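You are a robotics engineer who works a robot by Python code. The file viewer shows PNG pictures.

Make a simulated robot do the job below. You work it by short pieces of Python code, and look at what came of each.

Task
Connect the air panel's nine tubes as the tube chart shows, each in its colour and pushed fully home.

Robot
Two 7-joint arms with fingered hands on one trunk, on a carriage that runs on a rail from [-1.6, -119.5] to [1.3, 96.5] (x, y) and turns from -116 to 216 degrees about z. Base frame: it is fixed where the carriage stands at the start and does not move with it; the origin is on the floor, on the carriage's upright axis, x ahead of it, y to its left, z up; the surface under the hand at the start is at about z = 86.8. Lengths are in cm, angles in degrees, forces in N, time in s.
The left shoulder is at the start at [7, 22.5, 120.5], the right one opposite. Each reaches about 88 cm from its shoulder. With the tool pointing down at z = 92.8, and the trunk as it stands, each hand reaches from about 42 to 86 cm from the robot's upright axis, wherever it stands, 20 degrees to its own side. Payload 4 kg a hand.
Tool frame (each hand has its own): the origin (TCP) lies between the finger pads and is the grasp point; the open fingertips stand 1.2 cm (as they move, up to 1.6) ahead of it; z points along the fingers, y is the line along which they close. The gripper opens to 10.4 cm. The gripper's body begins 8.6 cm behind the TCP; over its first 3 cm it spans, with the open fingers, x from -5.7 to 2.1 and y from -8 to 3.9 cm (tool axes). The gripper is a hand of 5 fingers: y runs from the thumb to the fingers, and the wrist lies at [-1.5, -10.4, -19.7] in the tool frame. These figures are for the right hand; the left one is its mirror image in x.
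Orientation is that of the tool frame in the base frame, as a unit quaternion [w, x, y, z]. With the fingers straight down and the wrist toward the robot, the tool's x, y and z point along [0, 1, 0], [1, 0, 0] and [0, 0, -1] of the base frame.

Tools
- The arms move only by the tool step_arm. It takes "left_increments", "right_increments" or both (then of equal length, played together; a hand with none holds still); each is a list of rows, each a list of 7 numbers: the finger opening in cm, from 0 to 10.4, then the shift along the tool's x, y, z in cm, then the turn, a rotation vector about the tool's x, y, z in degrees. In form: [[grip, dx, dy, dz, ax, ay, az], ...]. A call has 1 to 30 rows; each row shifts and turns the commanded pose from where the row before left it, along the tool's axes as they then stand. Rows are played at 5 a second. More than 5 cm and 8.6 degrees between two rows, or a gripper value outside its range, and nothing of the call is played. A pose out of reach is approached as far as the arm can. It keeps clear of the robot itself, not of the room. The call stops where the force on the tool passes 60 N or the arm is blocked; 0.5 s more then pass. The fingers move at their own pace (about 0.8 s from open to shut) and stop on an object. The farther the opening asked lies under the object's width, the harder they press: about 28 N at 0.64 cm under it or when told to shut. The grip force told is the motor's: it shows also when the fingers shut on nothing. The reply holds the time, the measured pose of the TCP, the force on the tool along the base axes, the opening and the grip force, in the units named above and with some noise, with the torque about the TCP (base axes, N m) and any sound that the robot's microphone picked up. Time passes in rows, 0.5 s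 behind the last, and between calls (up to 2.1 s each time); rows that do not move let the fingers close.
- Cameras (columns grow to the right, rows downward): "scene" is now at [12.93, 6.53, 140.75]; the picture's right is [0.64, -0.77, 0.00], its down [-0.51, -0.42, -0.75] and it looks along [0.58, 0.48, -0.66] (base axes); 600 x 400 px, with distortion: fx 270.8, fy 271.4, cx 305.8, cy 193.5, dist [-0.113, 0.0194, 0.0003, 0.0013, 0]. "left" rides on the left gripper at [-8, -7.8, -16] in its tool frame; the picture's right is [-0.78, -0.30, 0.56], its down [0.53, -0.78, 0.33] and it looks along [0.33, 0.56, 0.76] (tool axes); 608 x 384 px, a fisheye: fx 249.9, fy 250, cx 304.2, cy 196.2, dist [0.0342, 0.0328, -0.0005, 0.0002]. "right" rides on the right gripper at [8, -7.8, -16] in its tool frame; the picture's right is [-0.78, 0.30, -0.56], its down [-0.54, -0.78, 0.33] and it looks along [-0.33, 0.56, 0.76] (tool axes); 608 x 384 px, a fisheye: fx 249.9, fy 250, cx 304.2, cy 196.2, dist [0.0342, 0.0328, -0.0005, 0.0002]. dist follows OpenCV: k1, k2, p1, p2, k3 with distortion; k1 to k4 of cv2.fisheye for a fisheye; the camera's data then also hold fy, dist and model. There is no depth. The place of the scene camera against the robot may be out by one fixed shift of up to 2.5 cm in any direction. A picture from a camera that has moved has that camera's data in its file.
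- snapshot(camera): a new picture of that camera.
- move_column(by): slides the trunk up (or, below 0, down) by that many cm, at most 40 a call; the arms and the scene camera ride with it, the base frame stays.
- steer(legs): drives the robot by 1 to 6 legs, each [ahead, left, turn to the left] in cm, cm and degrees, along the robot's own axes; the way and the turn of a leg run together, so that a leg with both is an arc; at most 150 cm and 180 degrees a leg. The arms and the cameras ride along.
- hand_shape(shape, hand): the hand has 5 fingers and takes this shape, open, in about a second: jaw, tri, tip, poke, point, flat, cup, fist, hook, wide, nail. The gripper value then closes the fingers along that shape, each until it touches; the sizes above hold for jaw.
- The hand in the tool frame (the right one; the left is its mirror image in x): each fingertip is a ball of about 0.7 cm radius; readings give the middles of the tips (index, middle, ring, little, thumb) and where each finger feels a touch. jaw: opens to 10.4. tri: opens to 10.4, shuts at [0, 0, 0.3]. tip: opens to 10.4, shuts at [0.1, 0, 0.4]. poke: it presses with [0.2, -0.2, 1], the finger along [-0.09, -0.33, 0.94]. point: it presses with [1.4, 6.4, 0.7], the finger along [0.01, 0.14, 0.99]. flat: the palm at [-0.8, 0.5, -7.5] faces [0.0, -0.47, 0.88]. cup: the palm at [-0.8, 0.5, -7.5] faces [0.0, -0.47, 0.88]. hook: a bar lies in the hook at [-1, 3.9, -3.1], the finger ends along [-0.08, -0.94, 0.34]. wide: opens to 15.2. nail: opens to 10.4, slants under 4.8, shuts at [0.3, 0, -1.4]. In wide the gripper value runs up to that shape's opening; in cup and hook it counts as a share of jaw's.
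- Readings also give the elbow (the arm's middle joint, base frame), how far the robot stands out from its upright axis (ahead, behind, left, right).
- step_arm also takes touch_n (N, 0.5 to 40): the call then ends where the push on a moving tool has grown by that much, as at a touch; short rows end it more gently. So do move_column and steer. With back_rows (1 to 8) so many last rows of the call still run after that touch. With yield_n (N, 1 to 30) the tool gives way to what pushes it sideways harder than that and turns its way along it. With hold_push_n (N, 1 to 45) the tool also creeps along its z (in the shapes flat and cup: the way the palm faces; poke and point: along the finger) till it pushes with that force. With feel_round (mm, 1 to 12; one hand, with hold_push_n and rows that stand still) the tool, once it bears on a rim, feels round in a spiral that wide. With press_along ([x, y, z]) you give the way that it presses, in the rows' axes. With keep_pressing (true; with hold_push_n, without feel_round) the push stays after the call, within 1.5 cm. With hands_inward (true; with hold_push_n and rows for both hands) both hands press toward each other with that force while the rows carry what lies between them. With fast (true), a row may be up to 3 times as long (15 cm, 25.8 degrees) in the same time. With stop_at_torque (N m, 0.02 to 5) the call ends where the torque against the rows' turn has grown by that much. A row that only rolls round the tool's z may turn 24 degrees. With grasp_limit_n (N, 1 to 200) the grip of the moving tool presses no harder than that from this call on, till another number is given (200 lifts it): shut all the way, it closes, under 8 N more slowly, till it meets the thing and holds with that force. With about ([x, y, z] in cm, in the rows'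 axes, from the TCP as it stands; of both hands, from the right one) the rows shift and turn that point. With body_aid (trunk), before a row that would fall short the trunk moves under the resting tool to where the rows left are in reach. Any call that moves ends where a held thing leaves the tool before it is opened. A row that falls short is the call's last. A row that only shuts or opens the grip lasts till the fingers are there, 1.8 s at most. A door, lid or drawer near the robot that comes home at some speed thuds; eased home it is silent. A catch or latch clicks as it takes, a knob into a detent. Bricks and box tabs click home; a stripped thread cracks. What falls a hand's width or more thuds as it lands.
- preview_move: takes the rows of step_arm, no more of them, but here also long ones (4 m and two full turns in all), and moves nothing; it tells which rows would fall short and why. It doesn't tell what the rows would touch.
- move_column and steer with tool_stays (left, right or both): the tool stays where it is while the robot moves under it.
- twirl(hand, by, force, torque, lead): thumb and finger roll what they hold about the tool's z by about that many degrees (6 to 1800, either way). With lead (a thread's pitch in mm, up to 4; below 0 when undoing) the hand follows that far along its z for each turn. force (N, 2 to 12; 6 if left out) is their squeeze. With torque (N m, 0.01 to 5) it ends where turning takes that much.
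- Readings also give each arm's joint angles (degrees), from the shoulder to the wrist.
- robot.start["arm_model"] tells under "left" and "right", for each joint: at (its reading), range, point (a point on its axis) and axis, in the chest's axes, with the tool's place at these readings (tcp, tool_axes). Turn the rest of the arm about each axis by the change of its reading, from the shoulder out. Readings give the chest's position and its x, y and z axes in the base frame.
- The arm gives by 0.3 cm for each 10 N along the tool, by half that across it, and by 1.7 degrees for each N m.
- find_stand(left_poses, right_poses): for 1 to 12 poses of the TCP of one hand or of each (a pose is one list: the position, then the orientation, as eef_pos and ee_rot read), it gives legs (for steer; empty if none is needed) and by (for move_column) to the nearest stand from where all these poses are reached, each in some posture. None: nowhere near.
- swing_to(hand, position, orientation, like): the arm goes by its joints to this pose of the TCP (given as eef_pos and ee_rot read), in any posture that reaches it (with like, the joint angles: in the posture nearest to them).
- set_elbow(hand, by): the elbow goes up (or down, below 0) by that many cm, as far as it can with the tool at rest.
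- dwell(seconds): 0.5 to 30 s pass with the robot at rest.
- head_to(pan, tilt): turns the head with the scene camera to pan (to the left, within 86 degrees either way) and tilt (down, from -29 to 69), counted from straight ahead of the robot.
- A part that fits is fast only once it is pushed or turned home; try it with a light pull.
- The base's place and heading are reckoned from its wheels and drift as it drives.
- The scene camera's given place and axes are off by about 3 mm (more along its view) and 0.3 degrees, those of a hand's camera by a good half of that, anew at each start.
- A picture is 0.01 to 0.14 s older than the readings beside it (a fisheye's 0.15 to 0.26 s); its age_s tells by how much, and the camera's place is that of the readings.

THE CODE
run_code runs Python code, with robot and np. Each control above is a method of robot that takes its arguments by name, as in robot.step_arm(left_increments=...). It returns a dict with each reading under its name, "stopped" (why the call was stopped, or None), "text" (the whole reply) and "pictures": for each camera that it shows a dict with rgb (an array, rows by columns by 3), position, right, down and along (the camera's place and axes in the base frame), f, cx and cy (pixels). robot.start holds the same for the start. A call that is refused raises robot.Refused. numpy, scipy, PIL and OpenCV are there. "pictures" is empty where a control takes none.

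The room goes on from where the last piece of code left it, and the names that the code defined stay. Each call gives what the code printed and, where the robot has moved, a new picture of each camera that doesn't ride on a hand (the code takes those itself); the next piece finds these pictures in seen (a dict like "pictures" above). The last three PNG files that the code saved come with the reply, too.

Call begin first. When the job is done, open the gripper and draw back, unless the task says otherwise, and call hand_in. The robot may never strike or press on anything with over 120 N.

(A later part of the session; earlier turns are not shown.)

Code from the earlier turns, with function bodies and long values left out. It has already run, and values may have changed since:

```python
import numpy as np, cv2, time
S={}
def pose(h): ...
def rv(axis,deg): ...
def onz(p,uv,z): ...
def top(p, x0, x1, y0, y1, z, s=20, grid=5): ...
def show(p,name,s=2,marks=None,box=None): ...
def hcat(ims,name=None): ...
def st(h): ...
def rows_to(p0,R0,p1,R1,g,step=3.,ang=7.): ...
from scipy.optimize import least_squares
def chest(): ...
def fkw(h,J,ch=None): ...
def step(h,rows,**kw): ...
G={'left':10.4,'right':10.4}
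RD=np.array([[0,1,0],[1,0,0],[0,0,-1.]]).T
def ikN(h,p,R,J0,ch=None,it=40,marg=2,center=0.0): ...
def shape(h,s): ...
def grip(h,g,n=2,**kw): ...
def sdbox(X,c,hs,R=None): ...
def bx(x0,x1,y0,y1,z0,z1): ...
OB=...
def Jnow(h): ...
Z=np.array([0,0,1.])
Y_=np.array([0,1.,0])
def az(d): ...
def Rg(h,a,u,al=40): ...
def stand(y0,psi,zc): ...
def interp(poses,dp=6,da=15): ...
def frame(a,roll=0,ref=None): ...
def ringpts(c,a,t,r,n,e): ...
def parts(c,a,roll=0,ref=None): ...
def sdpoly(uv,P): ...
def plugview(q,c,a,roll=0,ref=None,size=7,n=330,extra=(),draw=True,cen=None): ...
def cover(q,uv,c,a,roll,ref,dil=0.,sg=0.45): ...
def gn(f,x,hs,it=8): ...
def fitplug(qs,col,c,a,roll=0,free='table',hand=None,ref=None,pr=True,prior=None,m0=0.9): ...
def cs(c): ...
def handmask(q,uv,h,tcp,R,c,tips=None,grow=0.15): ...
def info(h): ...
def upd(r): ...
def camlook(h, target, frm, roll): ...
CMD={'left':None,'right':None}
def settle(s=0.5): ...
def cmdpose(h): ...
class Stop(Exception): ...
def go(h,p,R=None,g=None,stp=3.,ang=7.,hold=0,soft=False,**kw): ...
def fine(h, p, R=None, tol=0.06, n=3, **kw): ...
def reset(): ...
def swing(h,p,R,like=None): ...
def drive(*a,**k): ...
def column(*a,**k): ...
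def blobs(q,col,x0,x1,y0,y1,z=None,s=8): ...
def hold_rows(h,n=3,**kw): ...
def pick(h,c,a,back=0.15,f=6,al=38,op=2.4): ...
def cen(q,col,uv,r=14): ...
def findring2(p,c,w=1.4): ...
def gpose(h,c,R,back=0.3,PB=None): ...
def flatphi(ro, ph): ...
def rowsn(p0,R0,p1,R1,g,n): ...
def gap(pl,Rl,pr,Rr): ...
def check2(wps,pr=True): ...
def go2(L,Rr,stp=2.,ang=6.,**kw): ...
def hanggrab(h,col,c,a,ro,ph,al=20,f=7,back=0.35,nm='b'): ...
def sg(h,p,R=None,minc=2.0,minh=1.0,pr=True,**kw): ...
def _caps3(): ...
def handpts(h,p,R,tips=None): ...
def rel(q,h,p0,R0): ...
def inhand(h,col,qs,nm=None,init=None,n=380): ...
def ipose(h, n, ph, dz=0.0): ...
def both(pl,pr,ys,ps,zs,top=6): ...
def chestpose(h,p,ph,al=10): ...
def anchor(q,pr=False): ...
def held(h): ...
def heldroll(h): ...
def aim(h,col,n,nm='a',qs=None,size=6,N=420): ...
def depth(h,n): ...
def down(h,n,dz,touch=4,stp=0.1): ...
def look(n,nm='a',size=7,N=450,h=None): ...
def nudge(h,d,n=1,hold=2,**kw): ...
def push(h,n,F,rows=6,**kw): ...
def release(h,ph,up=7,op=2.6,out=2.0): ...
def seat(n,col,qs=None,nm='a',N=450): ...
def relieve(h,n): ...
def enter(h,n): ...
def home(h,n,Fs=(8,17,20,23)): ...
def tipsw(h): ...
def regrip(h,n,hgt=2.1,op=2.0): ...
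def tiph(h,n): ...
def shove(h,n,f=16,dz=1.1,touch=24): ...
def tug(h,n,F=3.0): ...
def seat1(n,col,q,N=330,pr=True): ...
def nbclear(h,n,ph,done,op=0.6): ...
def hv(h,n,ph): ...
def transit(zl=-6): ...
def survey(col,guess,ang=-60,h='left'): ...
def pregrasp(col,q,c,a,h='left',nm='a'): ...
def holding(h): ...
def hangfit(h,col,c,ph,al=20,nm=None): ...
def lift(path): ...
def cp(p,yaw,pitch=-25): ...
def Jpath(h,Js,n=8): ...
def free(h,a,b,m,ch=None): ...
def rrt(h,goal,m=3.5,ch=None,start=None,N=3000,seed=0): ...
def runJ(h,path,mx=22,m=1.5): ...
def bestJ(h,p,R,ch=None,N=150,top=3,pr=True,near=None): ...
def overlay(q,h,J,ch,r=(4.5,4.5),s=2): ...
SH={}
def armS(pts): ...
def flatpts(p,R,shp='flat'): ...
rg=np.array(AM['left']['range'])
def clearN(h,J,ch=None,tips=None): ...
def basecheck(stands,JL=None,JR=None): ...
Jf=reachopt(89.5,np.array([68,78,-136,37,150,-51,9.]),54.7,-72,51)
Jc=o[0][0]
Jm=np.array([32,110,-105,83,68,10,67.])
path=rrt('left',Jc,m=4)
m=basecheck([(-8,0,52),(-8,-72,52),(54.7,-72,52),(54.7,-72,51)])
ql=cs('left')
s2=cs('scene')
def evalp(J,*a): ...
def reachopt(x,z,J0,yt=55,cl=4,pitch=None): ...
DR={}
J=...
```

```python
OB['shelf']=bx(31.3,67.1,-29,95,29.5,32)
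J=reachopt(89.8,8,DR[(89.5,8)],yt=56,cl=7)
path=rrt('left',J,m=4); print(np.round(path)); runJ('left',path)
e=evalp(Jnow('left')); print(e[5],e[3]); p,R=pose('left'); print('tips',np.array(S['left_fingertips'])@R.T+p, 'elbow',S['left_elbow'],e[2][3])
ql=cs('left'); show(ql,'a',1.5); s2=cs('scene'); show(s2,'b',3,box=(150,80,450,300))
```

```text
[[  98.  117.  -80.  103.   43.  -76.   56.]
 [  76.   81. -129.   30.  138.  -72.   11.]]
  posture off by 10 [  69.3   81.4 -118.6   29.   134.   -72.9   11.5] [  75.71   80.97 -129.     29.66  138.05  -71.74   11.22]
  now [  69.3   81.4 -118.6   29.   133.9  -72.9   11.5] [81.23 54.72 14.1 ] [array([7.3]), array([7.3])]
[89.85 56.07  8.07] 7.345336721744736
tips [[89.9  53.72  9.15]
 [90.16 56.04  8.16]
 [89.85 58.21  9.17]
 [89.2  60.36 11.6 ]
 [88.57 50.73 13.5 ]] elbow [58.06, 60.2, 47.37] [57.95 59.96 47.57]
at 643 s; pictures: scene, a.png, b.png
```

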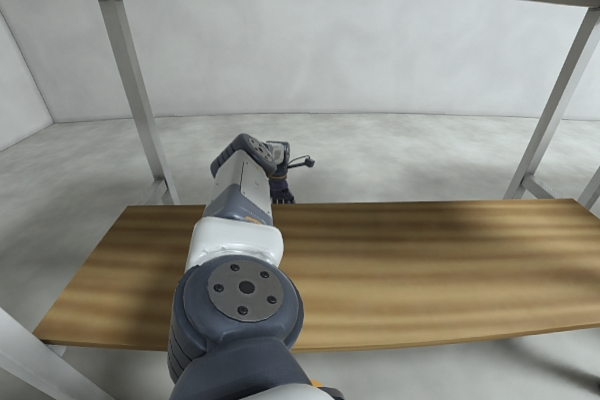

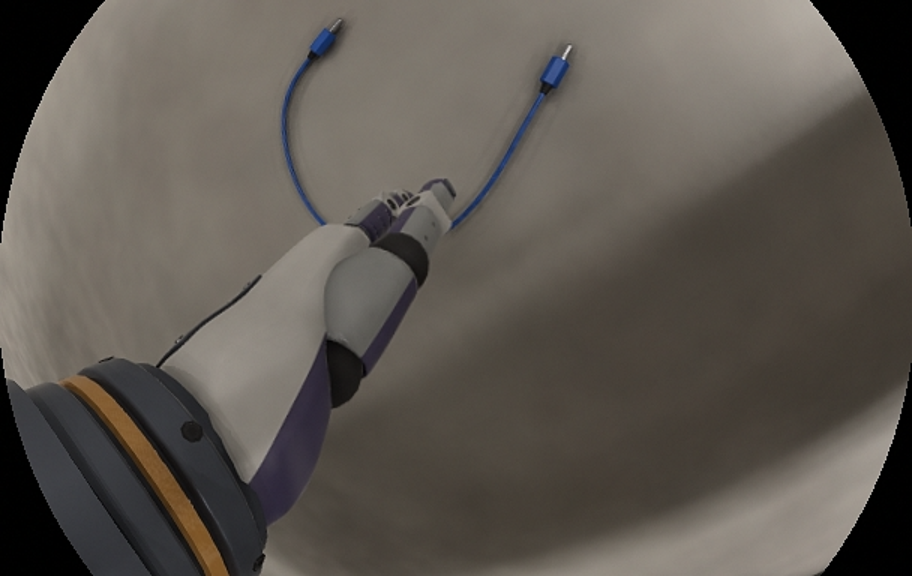

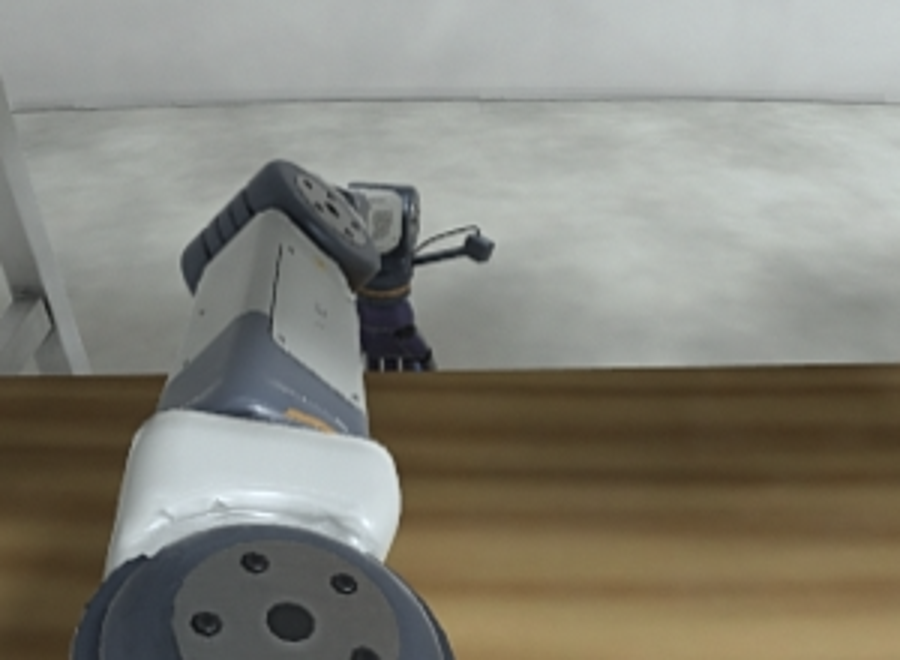

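```python
def tipgo(x,z,yt=56,cl=4,stp=0.8,**kw):
    J=reachopt(x,z,Jnow('left'),yt=yt,cl=cl); p,R,_=fkw('left',J)
    p=p+np.array([x,yt,z])-(p+R@SH['flat'][1])
    r=go('left',p,R,stp=stp,ang=3,hold=1,soft=True,**kw); e=evalp(Jnow('left')); pp,RR=pose('left')
    print('  tip',pp+RR@np.array(S['left_fingertips'][1]),'clr %.1f'%e[3],'F',S['left_ft_force'],np.round(Jnow('left')),S.get('left_touch')); return e[3]
cl=tipgo(89.6,5); 
try: upd(robot.set_elbow(hand='left',by=1.5)); reset(); print(evalp(Jnow('left'))[3],Jnow('left'))
except robot.Refused as e: print(e)
cl=tipgo(89.5,3)
if cl>2.5: cl=tipgo(89.4,1.8,touch_n=3,stp=0.3)
if cl>2 and not S['stopped']: cl=tipgo(89.4,0.5,touch_n=2.5,stp=0.15)
```

```text
tip [89.97 56.1   4.98] clr 5.6 F [0.1, 0.1, -0.2] [  63.   80. -118.   31.  138.  -67.   12.] None
5.617198199009665 [  63.2   80.4 -118.3   31.   138.2  -66.5   12.2]
  tip [89.79 56.09  3.43] clr 4.5 F [0.9, -0.4, -1.0] [  61.   81. -118.   35.  140.  -61.   13.] None
  tip [89.47 56.16  2.04] clr 3.6 F [0.4, 0.9, 0.2] [  59.   82. -118.   38.  140.  -56.   13.] None
  tip [89.58 55.98  0.9 ] clr 2.7 F [0.5, -0.3, 0.1] [  57.   81. -118.   38.  140.  -53.   12.] None
at 650 s; pictures: scene
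```

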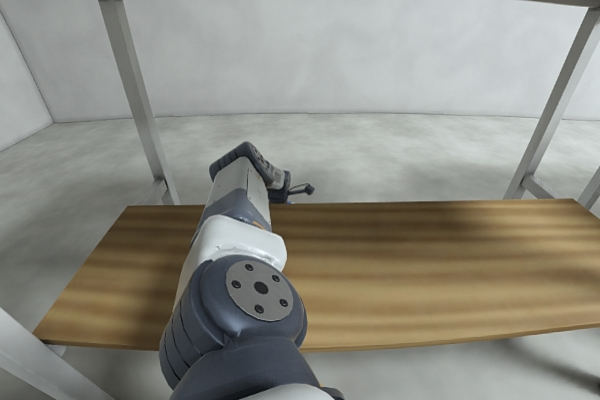

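```python
def tipnow(i=1):
    pp,RR=pose('left'); return pp+RR@np.array(S['left_fingertips'][i])
for k in range(4):
    nudge('left',[0,0,-0.2],hold=2); print(tipnow(),S['left_ft_force'],S.get('left_touch'),'%.1f'%evalp(Jnow('left'))[3])
    if S.get('left_touch'): break
```

```text
[89.4  55.9   0.59] [0.0, -0.6, 0.4] None 2.6
[89.58 55.96  0.54] [0.9, -0.1, 3.3] [None, [1.04, 10.77, -1.21], None, None, None] 2.5
at 652 s; pictures: scene
```

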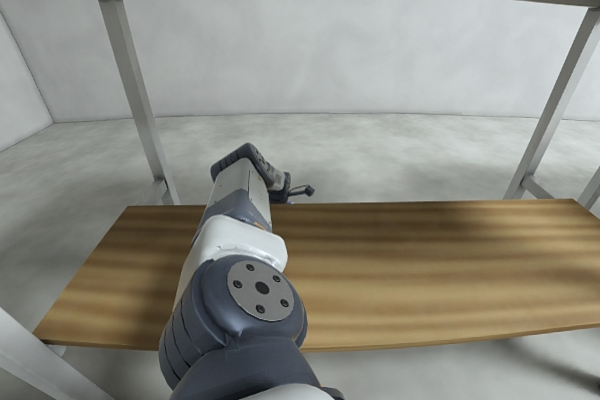

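```python
def drag_to(x,yt=56,F=2.5,cl=4):
    t0=tipnow(); J=reachopt(x,t0[2],Jnow('left'),yt=yt,cl=cl); p,R,_=fkw('left',J); tl=np.array(S['left_fingertips'][1])
    p=np.array([x,yt,t0[2]])-R@tl; p0,R0=pose('left'); rows=rows_to(p0,R0,p,R,G['left'],0.35,1.2)
    r=step('left',rows,hold_push_n=F,press_along=[float(v) for v in R0.T@(-Z)]); CMD['left']=None
    c=evalp(Jnow('left'))[3]; print('  tip',tipnow(),'clr %.1f'%c,'F',S['left_ft_force'],S.get('left_touch'),np.round(Jnow('left'))); return c
ims=[]
for x in (87,84,81):
    c=drag_to(x); ims.append(top(cs('left'),70,112,32,72,0.2,s=11,grid=5))
    if c<1.5 or S['stopped']: break
hcat(ims,'a')
```

```text
tip [87.86 56.05  0.55] clr 2.7 F [3.9, -0.2, 5.0] [None, [0.86, 11.3, -1.86], None, None, None] [  56.   82. -117.   40.  141.  -56.   12.]
  tip [83.39 56.28  0.6 ] clr 3.0 F [1.9, -0.9, 5.7] [None, [1.12, 11.24, -1.75], None, None, None] [  56.   84. -115.   44.  142.  -62.   12.]
  tip [81.65 55.79  0.73] clr 2.9 F [3.2, 0.9, 5.2] [None, [0.78, 11.6, -2.2], None, None, None] [  56.   83. -115.   41.  143.  -68.   12.]
at 659 s; pictures: scene, a.png
```

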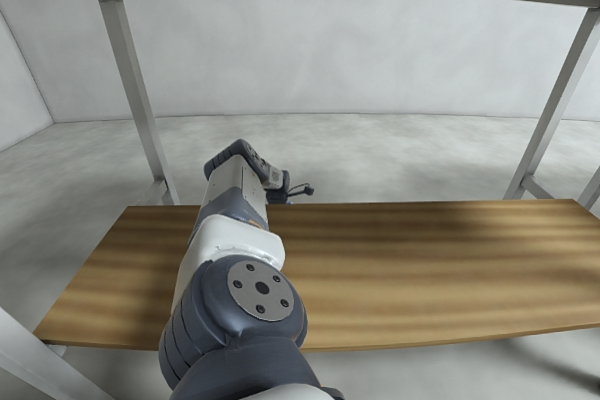

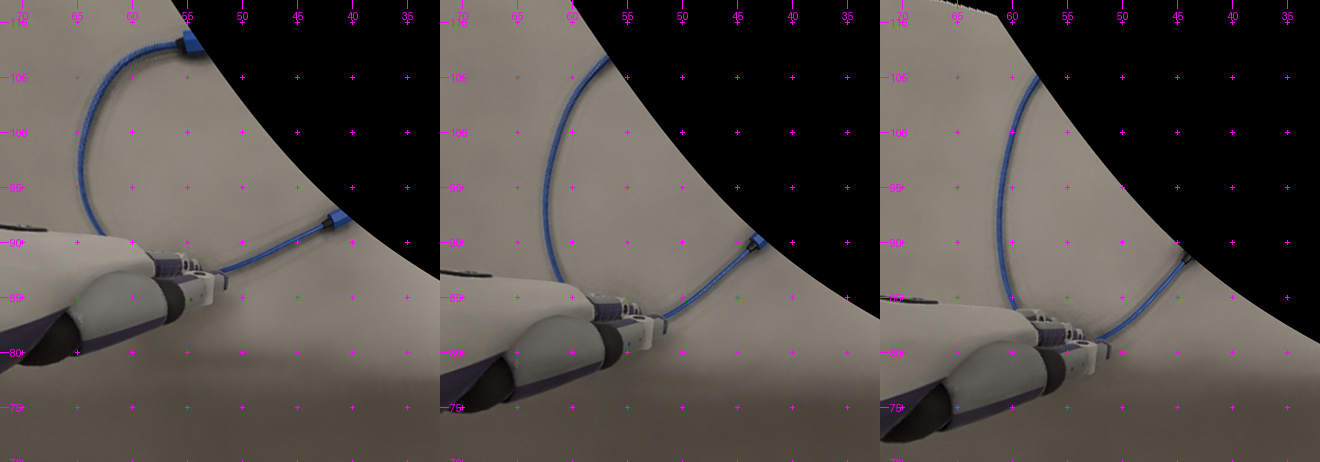

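```python
ims=[]
for x in (78,75,72,69.5,67):
    c=drag_to(x,F=2.0); ims.append(top(cs('left'),60,102,32,72,0.2,s=8,grid=5))
    if c<1.8 or S['stopped']: break
hcat(ims,'a'); print(S['left_elbow'])
```

```text
tip [76.52 55.99  0.66] clr 2.5 F [0.6, -0.6, 0.3] [None, [0.65, 11.01, -1.41], None, None, None] [  56.   84. -114.   45.  141.  -73.   14.]
  tip [76.71 56.04  0.61] clr 2.5 F [1.5, -0.2, 9.1] [None, [0.68, 11.84, -2.41], None, None, None] [  56.   84. -114.   45.  142.  -76.   13.]
  tip [70.79 55.9   0.95] clr 1.6 F [-0.3, 0.9, 0.2] None [  54.   88. -113.   54.  143.  -76.    9.]
[57.43, 63.6, 48.54]
at 666 s; pictures: scene, a.png
```

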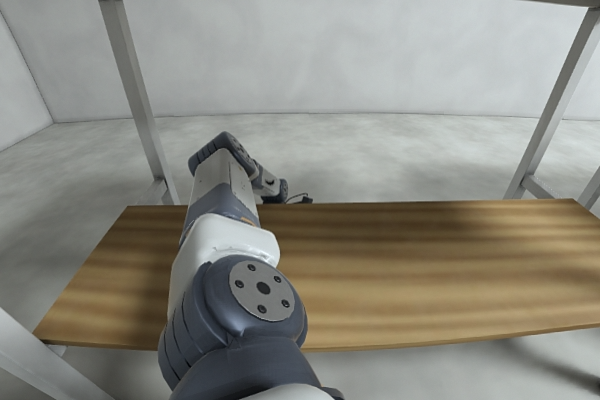

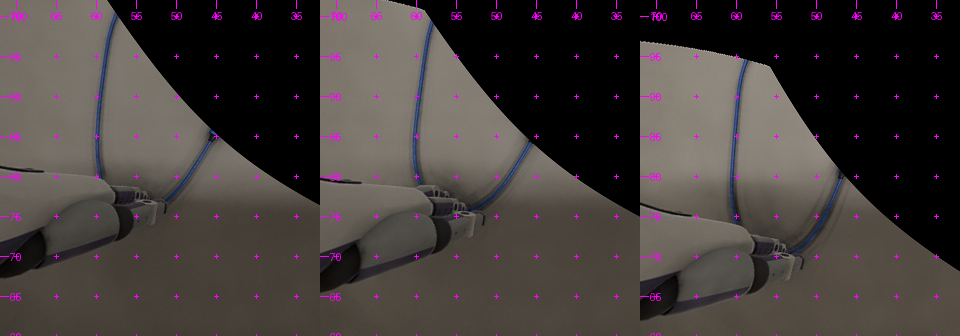

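```python
p,R=pose('left'); go('left',p+[0.5,0,3],R,stp=0.6); print(evalp(Jnow('left'))[3])
tipgo(78,7,cl=6,stp=1.5); tipgo(88,10,cl=8,stp=2)
path=rrt('left',Jc,m=3.5); print(np.round(path)); runJ('left',path)
ql=cs('left'); top(ql,60,110,30,75,0.2,s=14,grid=5).save('a.png')
```

```text
3.3716055720502904
  tip [78.28 56.09  7.33] clr 6.5 F [-0.8, 0.0, 0.1] [  61.   90. -103.   50.  128.  -82.   21.] None
  tip [88.33 56.09 10.21] clr 8.6 F [0.1, -0.8, 0.1] [ 62.  89. -98.  42. 119. -75.  20.] None
[[ 62.  89. -98.  42. 119. -75.  20.]
 [103. 117. -82. 103.  42. -78.  53.]]
  now [ 99.9 117.3 -81.8 103.3  42.3 -76.2  55.3] [83.98 52.18 43.07] [array([10.5]), array([13.5])]
at 675 s; pictures: scene, a.png
```

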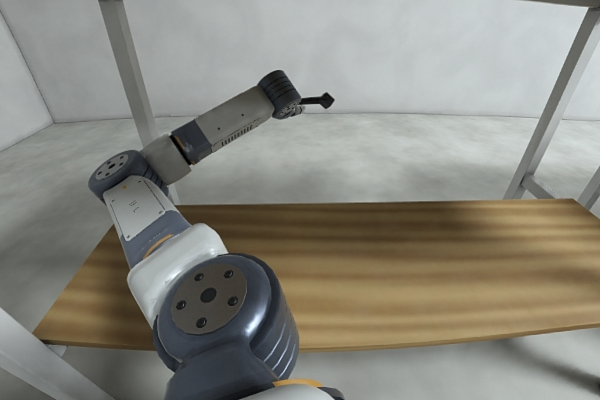

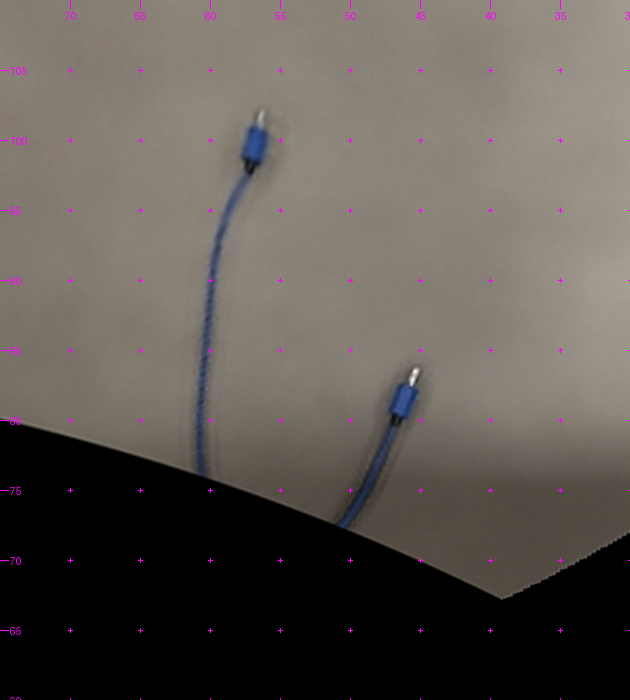

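```python
def evalu(J,ch=None):
    c,C=ch or chest(); p,R,pts=fkw('left',J,ch); A,r=armS(pts); Hh,hr=flatpts(p,R); P=np.r_[A,Hh]; rr=np.r_[r,hr]
    d=np.min([sdbox(P,*OB[k])-rr for k in('shelf','rail','leg1','side')],0)
    d=np.minimum(d,np.hypot(np.maximum(np.linalg.norm((P-c)[:,:2],axis=1)-23,0),np.maximum(P[:,2]-28,0))-rr)
    body=sdbox((P-c)@C,np.array([0,0,-20.]),np.array([13,15,55.]))-rr; body[:5]=99; d=np.minimum(d,body)
    fl=P[:,2]-rr; fl[len(A):len(A)+25]=99; d=np.minimum(d,fl)
    return p,R,pts,d,p+R@SH['flat'][1]
def underopt(x,z,J0,ch=None,yt=55,cl=4,pz=-0.6):
    def f(J):
        p,R,pts,d,tip=evalu(J,ch); palm=R@np.array([0,-.47,.88]); T=SH['flat']@R.T+p
        return np.r_[3*(tip-[x,yt,z]),1.0*np.maximum(0,cl-d),3*palm[1],5*(palm[2]-pz),2*(T[0,2]-T[2,2])/4,0.004*(J-J0),0.1*np.maximum(0,15-np.minimum(J-rg[:,0],rg[:,1]-J))]
    return least_squares(f,np.clip(J0,rg[:,0]+3,rg[:,1]-3),bounds=(rg[:,0]+2,rg[:,1]-2),max_nfev=60).x
for y0,psi in ((10,0),(20,0),(15,-20),(25,-20),(20,-35)):
    ch=stand(y0,psi,51); J=np.array([20,35,-10,50,90,30,10.]); s=''
    for x in (73.5,60,48,38):
        J=underopt(x,0.7,J,ch); p,R,pts,d,tip=evalu(J,ch); s+='\n     %s tip %s clr %.1f pz %.2f elbow %s'%(np.round(J),np.round(tip,1),d.min(),(R@[0,-.47,.88])[2],np.round(pts[3]))
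    print(y0,psi,s)
```

```text
10 0 
     [ 26.  11.  13.  61.  -1. -54.  -6.] tip [73.5 55.   0.7] clr 3.8 pz -0.85 elbow [23. 39. 22.]
     [ 20.  26.  27.  58.  45. -85. -51.] tip [60.  55.   0.7] clr 3.9 pz -0.76 elbow [19. 48. 23.]
     [  7.  29.  34.  68.  53. -98. -57.] tip [48.  55.   0.7] clr 3.9 pz -0.71 elbow [12. 50. 22.]
     [-29.  22.  31. 114.  40. -78. -18.] tip [38.  55.   0.7] clr 3.9 pz -0.69 elbow [-7. 46. 23.]
20 0 
     [ 24.  13.   4.  66.  15. -60.  -9.] tip [73.5 55.   0.7] clr 3.9 pz -0.84 elbow [23. 50. 22.]
     [ 19.  24.  17.  65.  50. -88. -44.] tip [60.  55.   0.7] clr 3.9 pz -0.72 elbow [19. 57. 22.]
     [ -2.  23.  25.  86.  56. -93. -43.] tip [48.  55.   0.7] clr 3.9 pz -0.71 elbow [ 8. 57. 20.]
     [-33.  22.  16. 125.  29. -76.  -1.] tip [38.  55.   0.7] clr 3.9 pz -0.69 elbow [-8. 56. 24.]
15 -20 
     [   7.   21.    6.   74.  153.   63. -139.] tip [73.5 55.   0.7] clr 3.8 pz -0.86 elbow [24. 43. 20.]
     [   7.   21.   -5.   81.  155.  101. -128.] tip [60.  55.   0.7] clr 3.7 pz -0.69 elbow [24. 43. 20.]
     [  7.  20.  -1.  81. 158. 106. -16.] tip [48.  55.   0.7] clr 3.5 pz -0.65 elbow [24. 43. 20.]
     [-22.  25.  -8. 112. 156. 100. -14.] tip [38.  55.   0.7] clr 3.7 pz -0.63 elbow [10. 51. 22.]
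25 -20 
     [   7.   22.   -8.   79.  154.   66. -126.] tip [73.5 55.   0.7] clr 3.8 pz -0.90 elbow [24. 53. 20.]
     [  -2.   25.  -19.   96.  155.   94. -119.] tip [60.  55.   0.7] clr 3.8 pz -0.81 elbow [20. 57. 20.]
     [ -26.   25.  -14.  117.  153.   91. -118.] tip [48.  55.   0.7] clr 3.9 pz -0.80 elbow [ 9. 61. 22.]
     [-16.  27. -27. 116. 154. 106.  -6.] tip [38.  55.   0.7] clr 3.8 pz -0.58 elbow [13. 60. 21.]
20 -35 
     [ -14.   24.   17.   85.  156.   54. -116.] tip [73.5 55.   0.8] clr 3.6 pz -0.96 elbow [23. 50. 21.]
     [ -20.   24.    8.  100.  157.   92. -120.] tip [60.  55.   0.7] clr 3.8 pz -0.79 elbow [20. 51. 21.]
     [ -45.   18.    9.  118.  153.   81. -114.] tip [48.  55.   0.7] clr 4.0 pz -0.81 elbow [ 7. 55. 27.]
     [-38.  22.  -0. 119. 155.  99.  -8.] tip [38.  55.   0.7] clr 3.7 pz -0.64 elbow [12. 55. 25.]
at 675 s; pictures: none, as the robot has not moved
```

```python
shape('left','fist'); column(52)
m=basecheck([(55.4,-72.6,52),(-8,-72.6,52),(-8,0,52)]); assert m>4
drive(-8,-72.6); drive(-8,0); assert not S['stopped']
path=rrt('left',Jm,m=4); runJ('left',path)
m=basecheck([(-8,0,52),(20,0,52),(20,0,51)]); assert m>3
drive(20,0); column(51); shape('left','flat'); print(clearN('left',Jnow('left')))
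Ju=underopt(68,6,np.array([22,18,10,64,30,-65,-20.]),pz=-0.85); print(Ju,evalu(Ju)[3].min(),clearN('left',Ju))
path=rrt('left',Ju,m=2.5,N=6000); print(None if path is None else np.round(path))
```

```text
(55.4, -72.6, 52) (-8, -72.6, 52) [10.8  12.1  17.25 41.45]
   (-8, -72.6, 52) (-8, 0, 52) [10.8  12.1  13.9   8.38]
base [ -0.29  -8.82 -72.5 ] chest [0.02, -8.82, 51.65]
base [-0.24 -7.76  0.  ] chest [-0.17, -8.05, 51.67]
  now [  32.2  110.1 -104.9   83.4   70.1    9.9   64.7] [17.24 68.3  12.88] [array([17.5]), array([6.3])]
   (-8, 0, 52) (20, 0, 52) [13.75  6.5  13.82  8.01]
   (20, 0, 52) (20, 0, 51) [13.75  5.61 15.11  8.01]
base [ 0.17 19.88 -0.2 ] chest [0.35, 19.81, 51.67]
(array([13.51]), array([3.29]))
[ 10.41  19.45  12.92  79.01  46.81 -57.69 -37.23] 3.968800963702229 (array([3.79]), array([3.97]))
[[  33.  110. -106.   83.   70.   10.   64.]
 [   7.  119.  -89.  109.   73.    8.   51.]
 [   8.  110.  -82.  104.   72.    8.   43.]
 [  10.   68.  -49.   79.   67.    7.    8.]
 [  11.   63.  -44.   77.   65.    2.    3.]
 [  10.   19.   13.   79.   47.  -58.  -37.]]
at 697 s; pictures: scene
```

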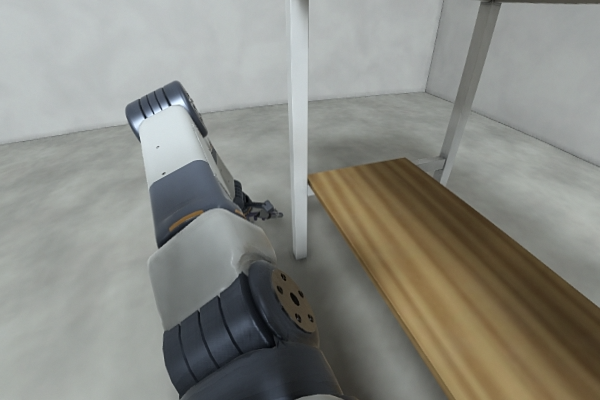

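```python
upd(robot.head_to(pan=45,tilt=55))
runJ('left',path,mx=12,m=1.2); ql=cs('left'); print(tipnow(),evalu(Jnow('left'))[3].min())
hcat([show(ql,None,1.2),top(ql,55,105,30,75,0.2,s=9,grid=5)],'a')
```

```text
now [  9.9  20.8  11.3  79.1  47.9 -56.2 -35.9] [58.   56.48  2.54] [array([4.1]), array([4.3])]
[68.15 55.11  5.98] 4.1702311130176355
at 713 s; pictures: scene, a.png
```

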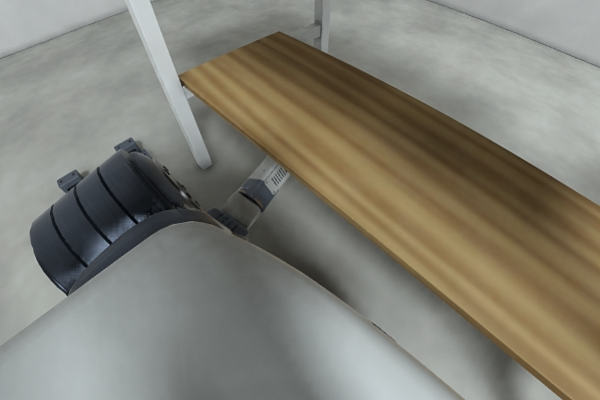

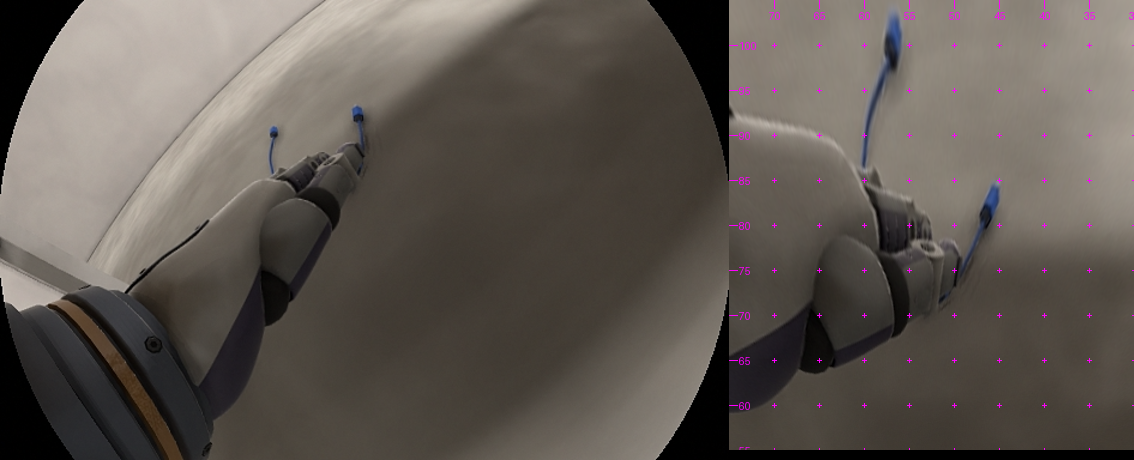

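```python
def ugo(x,z,pz=-0.8,yt=55.5,push=None,stp=0.8,**kw):
    J=underopt(x,z,Jnow('left'),yt=yt,pz=pz); p,R,_=fkw('left',J); tl=np.array(S['left_fingertips'][1]); p=np.array([x,yt,z])-R@tl
    if push:
        p0,R0=pose('left'); rows=rows_to(p0,R0,p,R,G['left'],0.45,1.5)
        step('left',rows,hold_push_n=push,press_along=[float(v) for v in R0.T@(-Z)]); CMD['left']=None
    else: go('left',p,R,stp=stp,ang=3,hold=1,soft=True,**kw)
    c=evalu(Jnow('left'))[3].min(); print('  tip',tipnow(),'clr %.1f'%c,'F',S['left_ft_force'],S.get('left_touch'),np.round(Jnow('left'))); 
    if c<1.5: raise Stop('close')
ugo(71,4.5); ugo(73.5,3); ugo(73.5,1.3,stp=0.4,touch_n=3)
for k in range(8):
    if S.get('left_touch'): break
    nudge('left',[0,0,-0.17],hold=2); print(tipnow(),S['left_ft_force'],S.get('left_touch'))
ims=[]
for x in (70,66,62):
    ugo(x,tipnow()[2],push=2.0); ims.append(top(cs('left'),50,100,30,75,0.2,s=8,grid=5))
hcat(ims,'a')
```

```text
tip [70.87 55.58  4.48] clr 4.1 F [-0.8, 0.0, 0.0] None [ 17.  20.   8.  72.  43. -57. -32.]
  tip [73.34 55.51  3.  ] clr 4.0 F [0.4, 0.0, -0.4] None [ 22.  19.   6.  66.  34. -57. -26.]
  tip [73.34 55.35  1.34] clr 4.1 F [0.0, 1.2, 0.1] None [ 23.  16.   4.  66.  23. -58. -15.]
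[73.39 55.3   0.99] [0.0, -0.2, -0.1] None
[73.41 55.37  0.87] [0.1, 1.1, 0.0] None
[73.42 55.5   0.7 ] [-0.3, -0.2, -0.2] None
[73.43 55.46  0.57] [-0.2, 0.0, -0.2] None
[73.5  55.44  0.61] [0.4, 0.2, 1.3] [None, [1.09, 10.59, -1.35], None, None, None]
  tip [70.06 55.39  0.56] clr 3.8 F [1.4, -1.4, 2.5] [None, [1.14, 10.74, -1.43], None, None, None] [ 17.  16.   4.  74.  23. -61. -13.]
  tip [65.8  55.42  0.39] clr 3.0 F [0.8, -1.0, 1.9] [None, [1.12, 10.52, -1.38], None, None, None] [ 10.  17.   6.  83.  23. -64. -11.]
  tip [61.9  55.72  0.52] clr 2.4 F [1.2, 0.0, 1.8] [None, [1.07, 10.67, -1.35], None, None, None] [  3.  18.   8.  91.  24. -65. -10.]
at 729 s; pictures: scene, a.png
```

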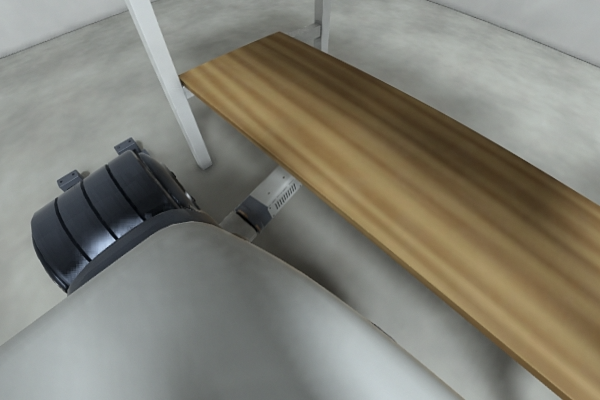

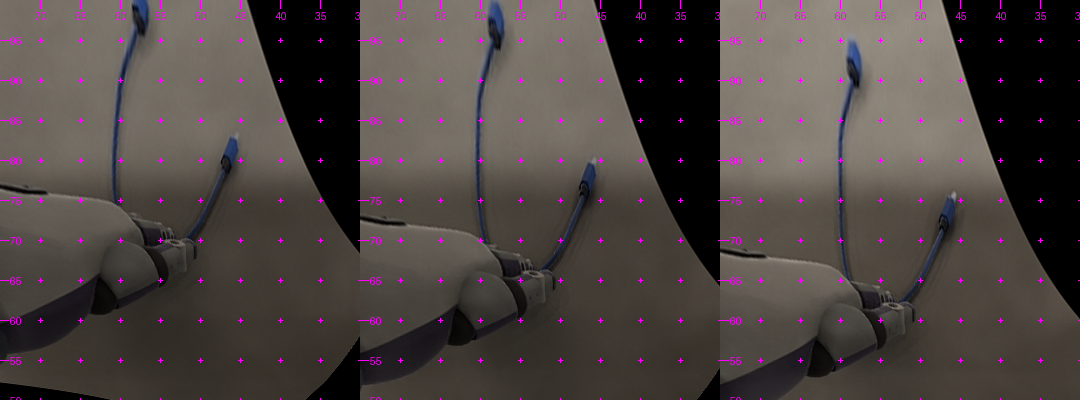

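```python
def elbowfix(target=3.5):
    for k in range(3):
        c=evalu(Jnow('left'))[3].min()
        if c>=target: return
        p,R,pts=fkw('left',Jnow('left')); tip=tipnow(); J0=Jnow('left')
        J,e,P=ikN('left',p,R,J0+np.random.RandomState(0).randn(60,7)*6,it=15); ok=e<0.05; J=J[ok]; P=P[ok]
        cs_=np.array([evalu(j)[3].min() for j in J]); i=np.argmax(np.minimum(cs_,target+0.7)-0.004*np.abs(J-J0).max(1)); dz=P[i,3,2]-pts[3,2]
        if cs_[i]<c+0.3 or abs(dz)<0.3: return
        upd(robot.set_elbow(hand='left',by=float(np.clip(dz,-3,3)))); CMD['left']=None; print('   elbow %.1f: clr %.1f -> %.1f'%(dz,c,evalu(Jnow('left'))[3].min()))
ims=[]
for x,y in ((58,56),(54,56.5),(50,57),(46,58),(42,59),(38,60),(35,61)):
    elbowfix(); ugo(x,tipnow()[2],pz=-0.72,yt=y,push=2.0)
    if x in(50,42,35): ims.append(top(cs('left'),25,80,35,80,0.2,s=8,grid=5))
hcat(ims,'a')
```

```text
elbow 1.3: clr 2.4 -> 3.8
  tip [58.16 55.96  0.56] clr 4.2 F [0.1, 0.6, 1.4] [None, [1.14, 10.73, -1.4], None, None, None] [ -4.  25.   6.  95.  34. -62.  -9.]
  tip [54.1  56.33  0.37] clr 4.5 F [0.4, -1.0, 3.3] [None, [1.06, 10.62, -1.38], None, None, None] [-12.  27.   9. 100.  38. -61. -10.]
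  tip [49.84 57.07  0.49] clr 4.1 F [1.1, 0.4, 2.3] [None, [1.01, 10.61, -1.4], None, None, None] [-20.  28.  12. 106.  40. -60. -11.]
  tip [46.07 57.98  0.59] clr 4.2 F [0.3, -0.4, 2.7] [None, [1.09, 10.67, -1.43], None, None, None] [-26.  25.  14. 112.  32. -61.  -5.]
  tip [41.96 58.83  0.53] clr 4.5 F [1.0, -0.6, 3.0] [None, [1.03, 10.65, -1.66], None, None, None] [-31.  25.  17. 117.  31. -65.  -2.]
  tip [38.17 60.06  0.53] clr 5.8 F [1.7, -0.6, 3.2] [None, [0.99, 10.86, -1.55], None, None, None] [-37.  26.  20. 120.  34. -67.  -3.]
  tip [34.81 61.09  0.4 ] clr 6.2 F [0.6, -0.4, 2.0] [None, [1.09, 10.71, -1.35], None, None, None] [-43.  25.  24. 122.  35. -65.  -4.]
at 747 s; pictures: scene, a.png
```

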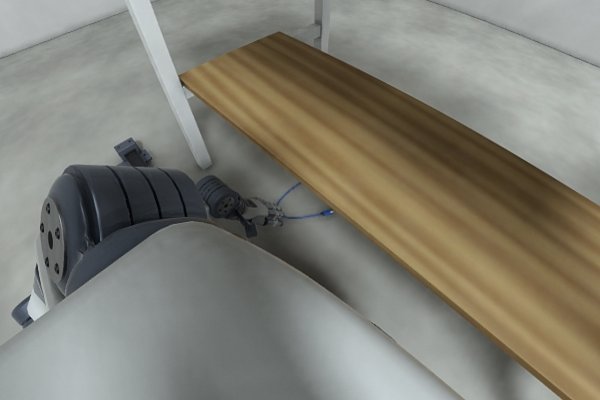

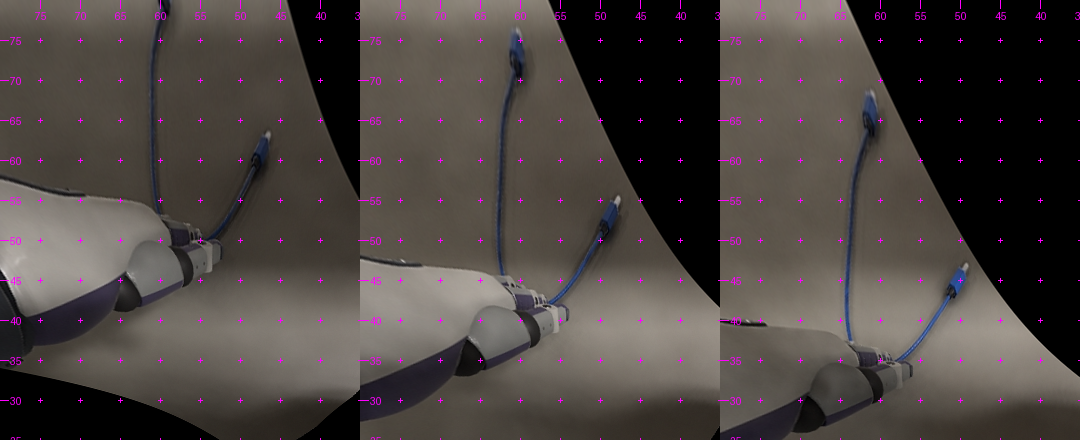

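```python
ugo(36,6,pz=-0.72,yt=61); shape('left','nail'); grip('left',2.5,3,grasp_limit_n=5); print(S['left_fingertips'],clearN('left',Jnow('left')))
PN={'left':np.array([-0.3,0,-1.35])}
for nm,aa in (('index to tube',az(-30)),('index to tip',az(150))):
  R_=Rg('left',aa,Z,90); p_=np.array([45,50.5,0.7])-R_@PN['left']
  for y0,psi in ((20,0),(10,0),(0,0),(25,-20),(10,-20)):
    print(nm,y0,psi); bestJ('left',p_+[0,0,4],R_,stand(y0,psi,51),top=1,N=80)
```

```text
tip [35.94 60.97  6.04] clr 5.4 F [-0.7, -0.4, 0.9] None [-43.  29.  28. 129.  41. -73.  -1.]
[[-0.2, 2.0, -1.46], [0.84, -0.4, -4.63], [2.47, -0.62, -5.44], [3.74, -0.82, -6.08], [-0.24, -2.0, -1.52]] (array([5.64]), array([5.2]))
index to tube 20 0
    [  20.   27.   -8.   74.   62. -110. -113.] arm 1.6 hand 1.3 marg 5
index to tube 10 0
    [  25.   36.   -9.   61.   66. -110. -125.] arm -0.1 hand 1.3 marg 5
index to tube 0 0
    [  38.   41.  -17.   36. -114.  107.   36.] arm -3.8 hand 1.3 marg 8
index to tube 25 -20
    [  -7.   35.   14.   92. -109.  104.   75.] arm 1.6 hand 1.3 marg 11
index to tube 10 -20
    [ -11.   46.   22.   73.   77. -106. -125.] arm -1.2 hand 1.3 marg 9
index to tip 20 0
    [ -1.  21. -18. 109. -17. -94.  78.] arm 1.6 hand 1.3 marg 21
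index to tip 10 0
    [ -5.  24.  -2. 106. -10. -85.  68.] arm 1.6 hand 1.3 marg 30
index to tip 0 0
    [ -6.  45.  -6.  98.   8. -75.  76.] arm 1.6 hand 1.3 marg 40
index to tip 25 -20
    [ -10.   52.  -27.  120.    5. -101.  119.] arm -0.2 hand 1.3 marg 14
index to tip 10 -20
    [-30.  23.  24. 114.  -4. -80.  72.] arm 1.6 hand 1.3 marg 30
at 753 s; pictures: scene
```

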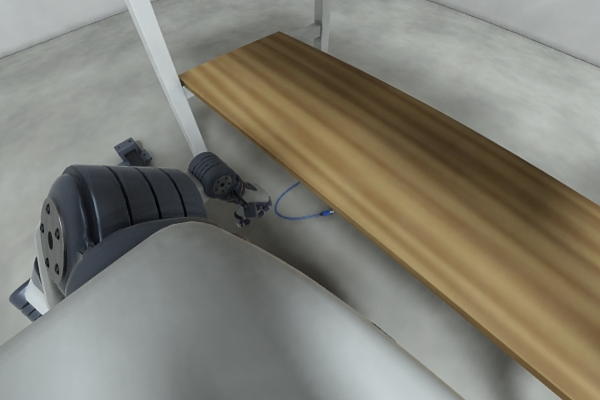

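```python
p,R=pose('left'); go('left',p+[0,0,3],R,stp=1)
assert basecheck([(20,0,51),(5,0,51)])>2.5
drive(5,0)
R_=Rg('left',az(150),Z,90); p_=np.array([45,50.5,0.7])-R_@PN['left']
pv=p_+[-9,3,3.5]; o=bestJ('left',pv,R_,top=2,N=80,near=np.array([-15,35,-4,108,0,-80,72.]))
path=rrt('left',o[0][0],m=0.9,N=4000); print(np.round(path)); 
for J in path: print(clearN('left',J))
```

```text
(20, 0, 51) (5, 0, 51) [ 5.59  5.32 14.94  8.  ]
base [ 0.14  4.79 -0.6 ] chest [0.02, 4.91, 50.91]
    [-24.  64. -13. 112.  11. -71. 103.] arm 2.4 hand 2.1 marg 32
    [-25.  62. -11. 112.  10. -71. 100.] arm 2.4 hand 2.1 marg 32
[[-43.  31.  32. 132.  44. -78.   1.]
 [-35.  51.   4. 125.  22. -68.  53.]
 [-24.  64. -13. 112.  11. -71. 103.]]
(array([5.57]), array([5.3]))
(array([1.31]), array([1.03]))
(array([2.42]), array([2.15]))
at 756 s; pictures: scene
```

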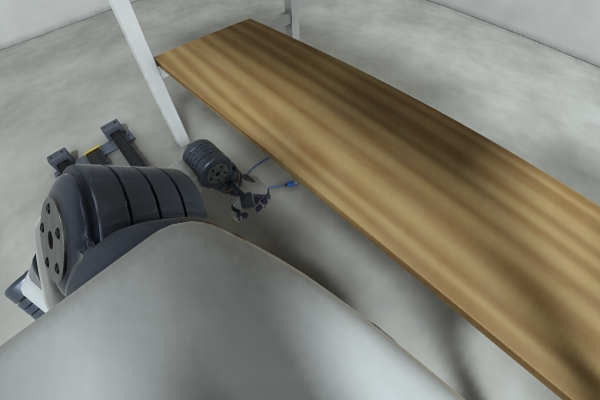

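```python
def cgo(h,p,R,ma=1.2,mh=0.5,dp=4,da=12,stp=1.2,**kw):
    for pp,RR in interp([cmdpose(h),(np.array(p,float),R)],dp,da)[1:]:
        J,e,_=ikN(h,pp,RR,Jnow(h),it=10,marg=1); ca,chh=[v[0] for v in clearN(h,J[0])]
        if e[0]>0.3 or ca<ma or chh<mh: print('  would be',np.round(J[0]),e,ca,chh,pp); raise Stop('close')
        go(h,pp,RR,stp=stp,ang=5,**kw)
    print('  at',pose(h)[0],np.round(Jnow(h)),[round(float(v[0]),1) for v in clearN(h,Jnow(h))])
p,R=pose('left'); print(p)
cgo('left',[27,50,5],rv(Z,35)@rv(Y_,-15)@RD); cgo('left',p_+[-9,3,3.0],R_); settle(); qa=cs('left')
B=blobs(qa,'blue',38,54,42,60,z=0.65); print(B); hcat([show(qa,None,1.2),top(qa,30,60,40,70,0.65,s=15)],'a')
```

```text
[25.23 45.16  9.97]
  would be [-44.   5.  33. 129.  20. -48.   6.] [0.] -0.7462184052252736 5.064726678630202 [26.56 48.79  6.24]
Traceback (most recent call last):
  File "code117", line 9, in <module>
    cgo('left',[27,50,5],rv(Z,35)@rv(Y_,-15)@RD); cgo('left',p_+[-9,3,3.0],R_); settle(); qa=cs('left')
    ~~~^^^^^^^^^^^^^^^^^^^^^^^^^^^^^^^^^^^^^^^^^
  File "code117", line 5, in cgo
    if e[0]>0.3 or ca<ma or chh<mh: print('  would be',np.round(J[0]),e,ca,chh,pp); raise Stop('close')
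                                                                                    ^^^^^^^^^^^^^^^^^^^
Stop: close
at 758 s; pictures: scene
```

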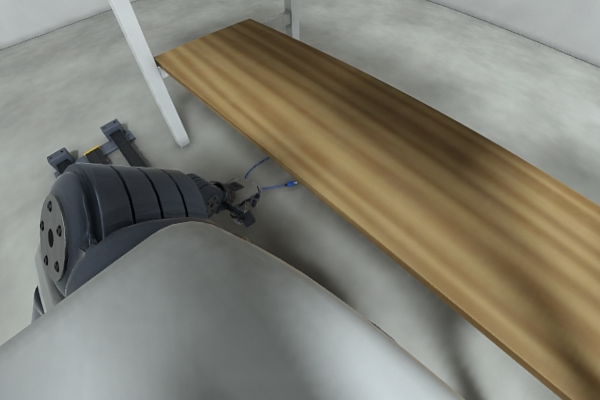

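```python
print(Jnow('left'),clearN('left',Jnow('left')),S['left_elbow'])
upd(robot.set_elbow(hand='left',by=9)); reset(); print(Jnow('left'),clearN('left',Jnow('left')),S['left_elbow'])
cgo('left',[27,50,5],rv(Z,35)@rv(Y_,-15)@RD); cgo('left',p_+[-9,3,3.0],R_); settle(); qa=cs('left')
B=blobs(qa,'blue',38,54,42,60,z=0.65); print(B); hcat([show(qa,None,1.2),top(qa,30,60,40,70,0.65,s=15)],'a')
```

```text
[-45.2  14.   33.2 131.2  28.  -58.2   4.1] (array([3.43]), array([5.58])) [-14.98, 36.75, 26.67]
[-59.6  37.7  25.3 131.2  18.7 -46.7  37. ] (array([10.43]), array([5.65])) [-14.42, 48.94, 35.97]
  at [26.95 49.9   5.06] [-50.  12.  24. 126.  -7. -36.  42.] [3.6, 4.9]
  would be [-30.  14.  23. 118.  -5. -62.  46.] [0.] 0.5337330243985523 3.856851711246221 [32.83 52.43  3.23]
Traceback (most recent call last):
  File "code118", line 4, in <module>
    cgo('left',[27,50,5],rv(Z,35)@rv(Y_,-15)@RD); cgo('left',p_+[-9,3,3.0],R_); settle(); qa=cs('left')
                                                  ~~~^^^^^^^^^^^^^^^^^^^^^^^^^
  File "code117", line 5, in cgo
    if e[0]>0.3 or ca<ma or chh<mh: print('  would be',np.round(J[0]),e,ca,chh,pp); raise Stop('close')
                                                                                    ^^^^^^^^^^^^^^^^^^^
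Stop: close
at 763 s; pictures: scene
```

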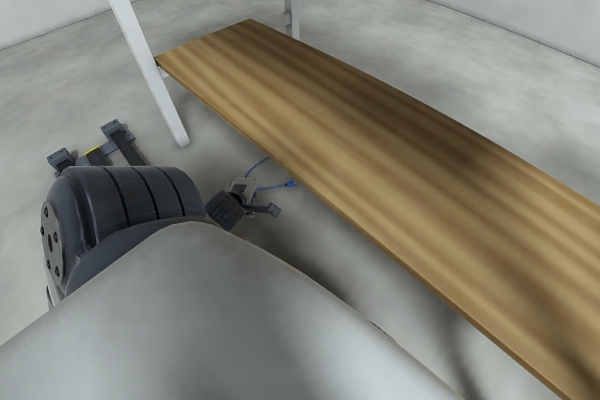

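```python
upd(robot.set_elbow(hand='left',by=7)); reset(); print(Jnow('left'),clearN('left',Jnow('left')),S['left_elbow'])
cgo('left',p_+[-9,3,3.0],R_); settle(); qa=cs('left')
B=blobs(qa,'blue',38,54,42,60,z=0.65); print(B); hcat([show(qa,None,1.2),top(qa,30,60,40,70,0.65,s=15)],'a')
```

```text
[-48.2  38.2  10.6 122.7 -13.5 -54.7  78.3] (array([8.95]), array([4.53])) [-11.19, 48.89, 31.74]
  at [35.72 53.73  2.31] [-26.  40.   6. 111.   3. -73.  77.] [2.8, 2.6]
[(array([43.83, 50.6 ,  0.65]), 330, 56)]
at 768 s; pictures: scene, a.png
```

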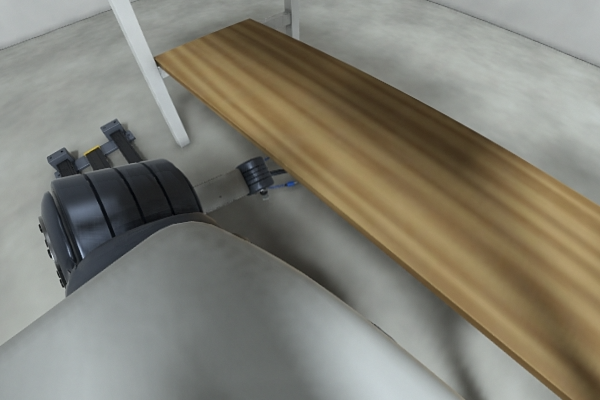

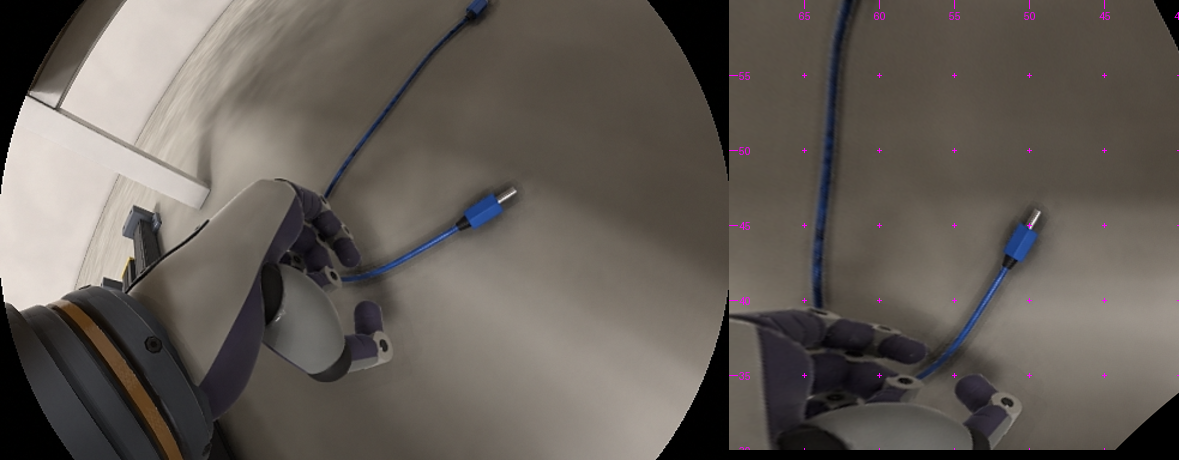

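```python
c,a,ro=fitplug([qa],'blue',B[0][0],az(B[0][1]))
T=np.array(S['left_fingertips']); PN['left']=np.array([-0.28,0,-1.45]); print(T[[0,4]])
R_=Rg('left',-np.array([a[0],a[1],0]),Z,90); pg=c-R_@PN['left']
cgo('left',pg+[0,0,2.3],R_,mh=0.3); settle(); fine('left',pg+[0,0,2.3],R_); qb=cs('left')
c,a,ro=fitplug([qa,qb],'blue',c,a,free='tablez',m0=0.5); pg=c-R_@PN['left']; pg[2]=0.65-1.45
im1=plugview(qb,c,a,ro,n=400,size=9)
go('left',pg+[0,0,1.2],R_,stp=0.4,hold=2); fine('left',pg+[0,0,1.2],R_,n=2)
go('left',pg+[0,0,-0.4],R_,stp=0.15,hold=2,touch_n=2.5,soft=True); info('left'); print(pose('left')[0],tipsw('left')[[0,2]])
im2=plugview(cs('left'),c,a,ro,n=400,size=9); hcat([im1,im2],'a')
```

```text
plug [43.81 50.61  0.65] a [ 0.86 -0.51 -0.  ] az -30.8 el -0.0 roll 0 rms 0.094 dil [0.02]
[[-0.2   2.   -1.46]
 [-0.24 -2.   -1.52]]
  at [43.58 50.9   1.62] [ -8.  37.  -4. 102.   0. -77.  75.] [3.4, 2.3]
plug [43.84 50.68  0.49] a [ 0.88 -0.48 -0.07] az -28.8 el -4.0 roll 3 rms 0.095 dil [-0.04 -0.28]
STOP stopped in row 11 (left hand): the force on the tool changed by as much as was asked; the commanded pose now lies on the row's line, as far along as the tool got
  left w 2.5 gf 0.1 F [-1.3, -0.9, 1.5] tips [-0.2, 2.0, -1.46] [-0.27, -2.04, -1.53] touch [[-0.64, 1.45, -0.66], None, None, None, None]
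[43.48 50.7  -0.6 ] [[44.66 52.31  0.88]
 [42.66 48.8   0.92]]
at 779 s; pictures: scene, a.png
```

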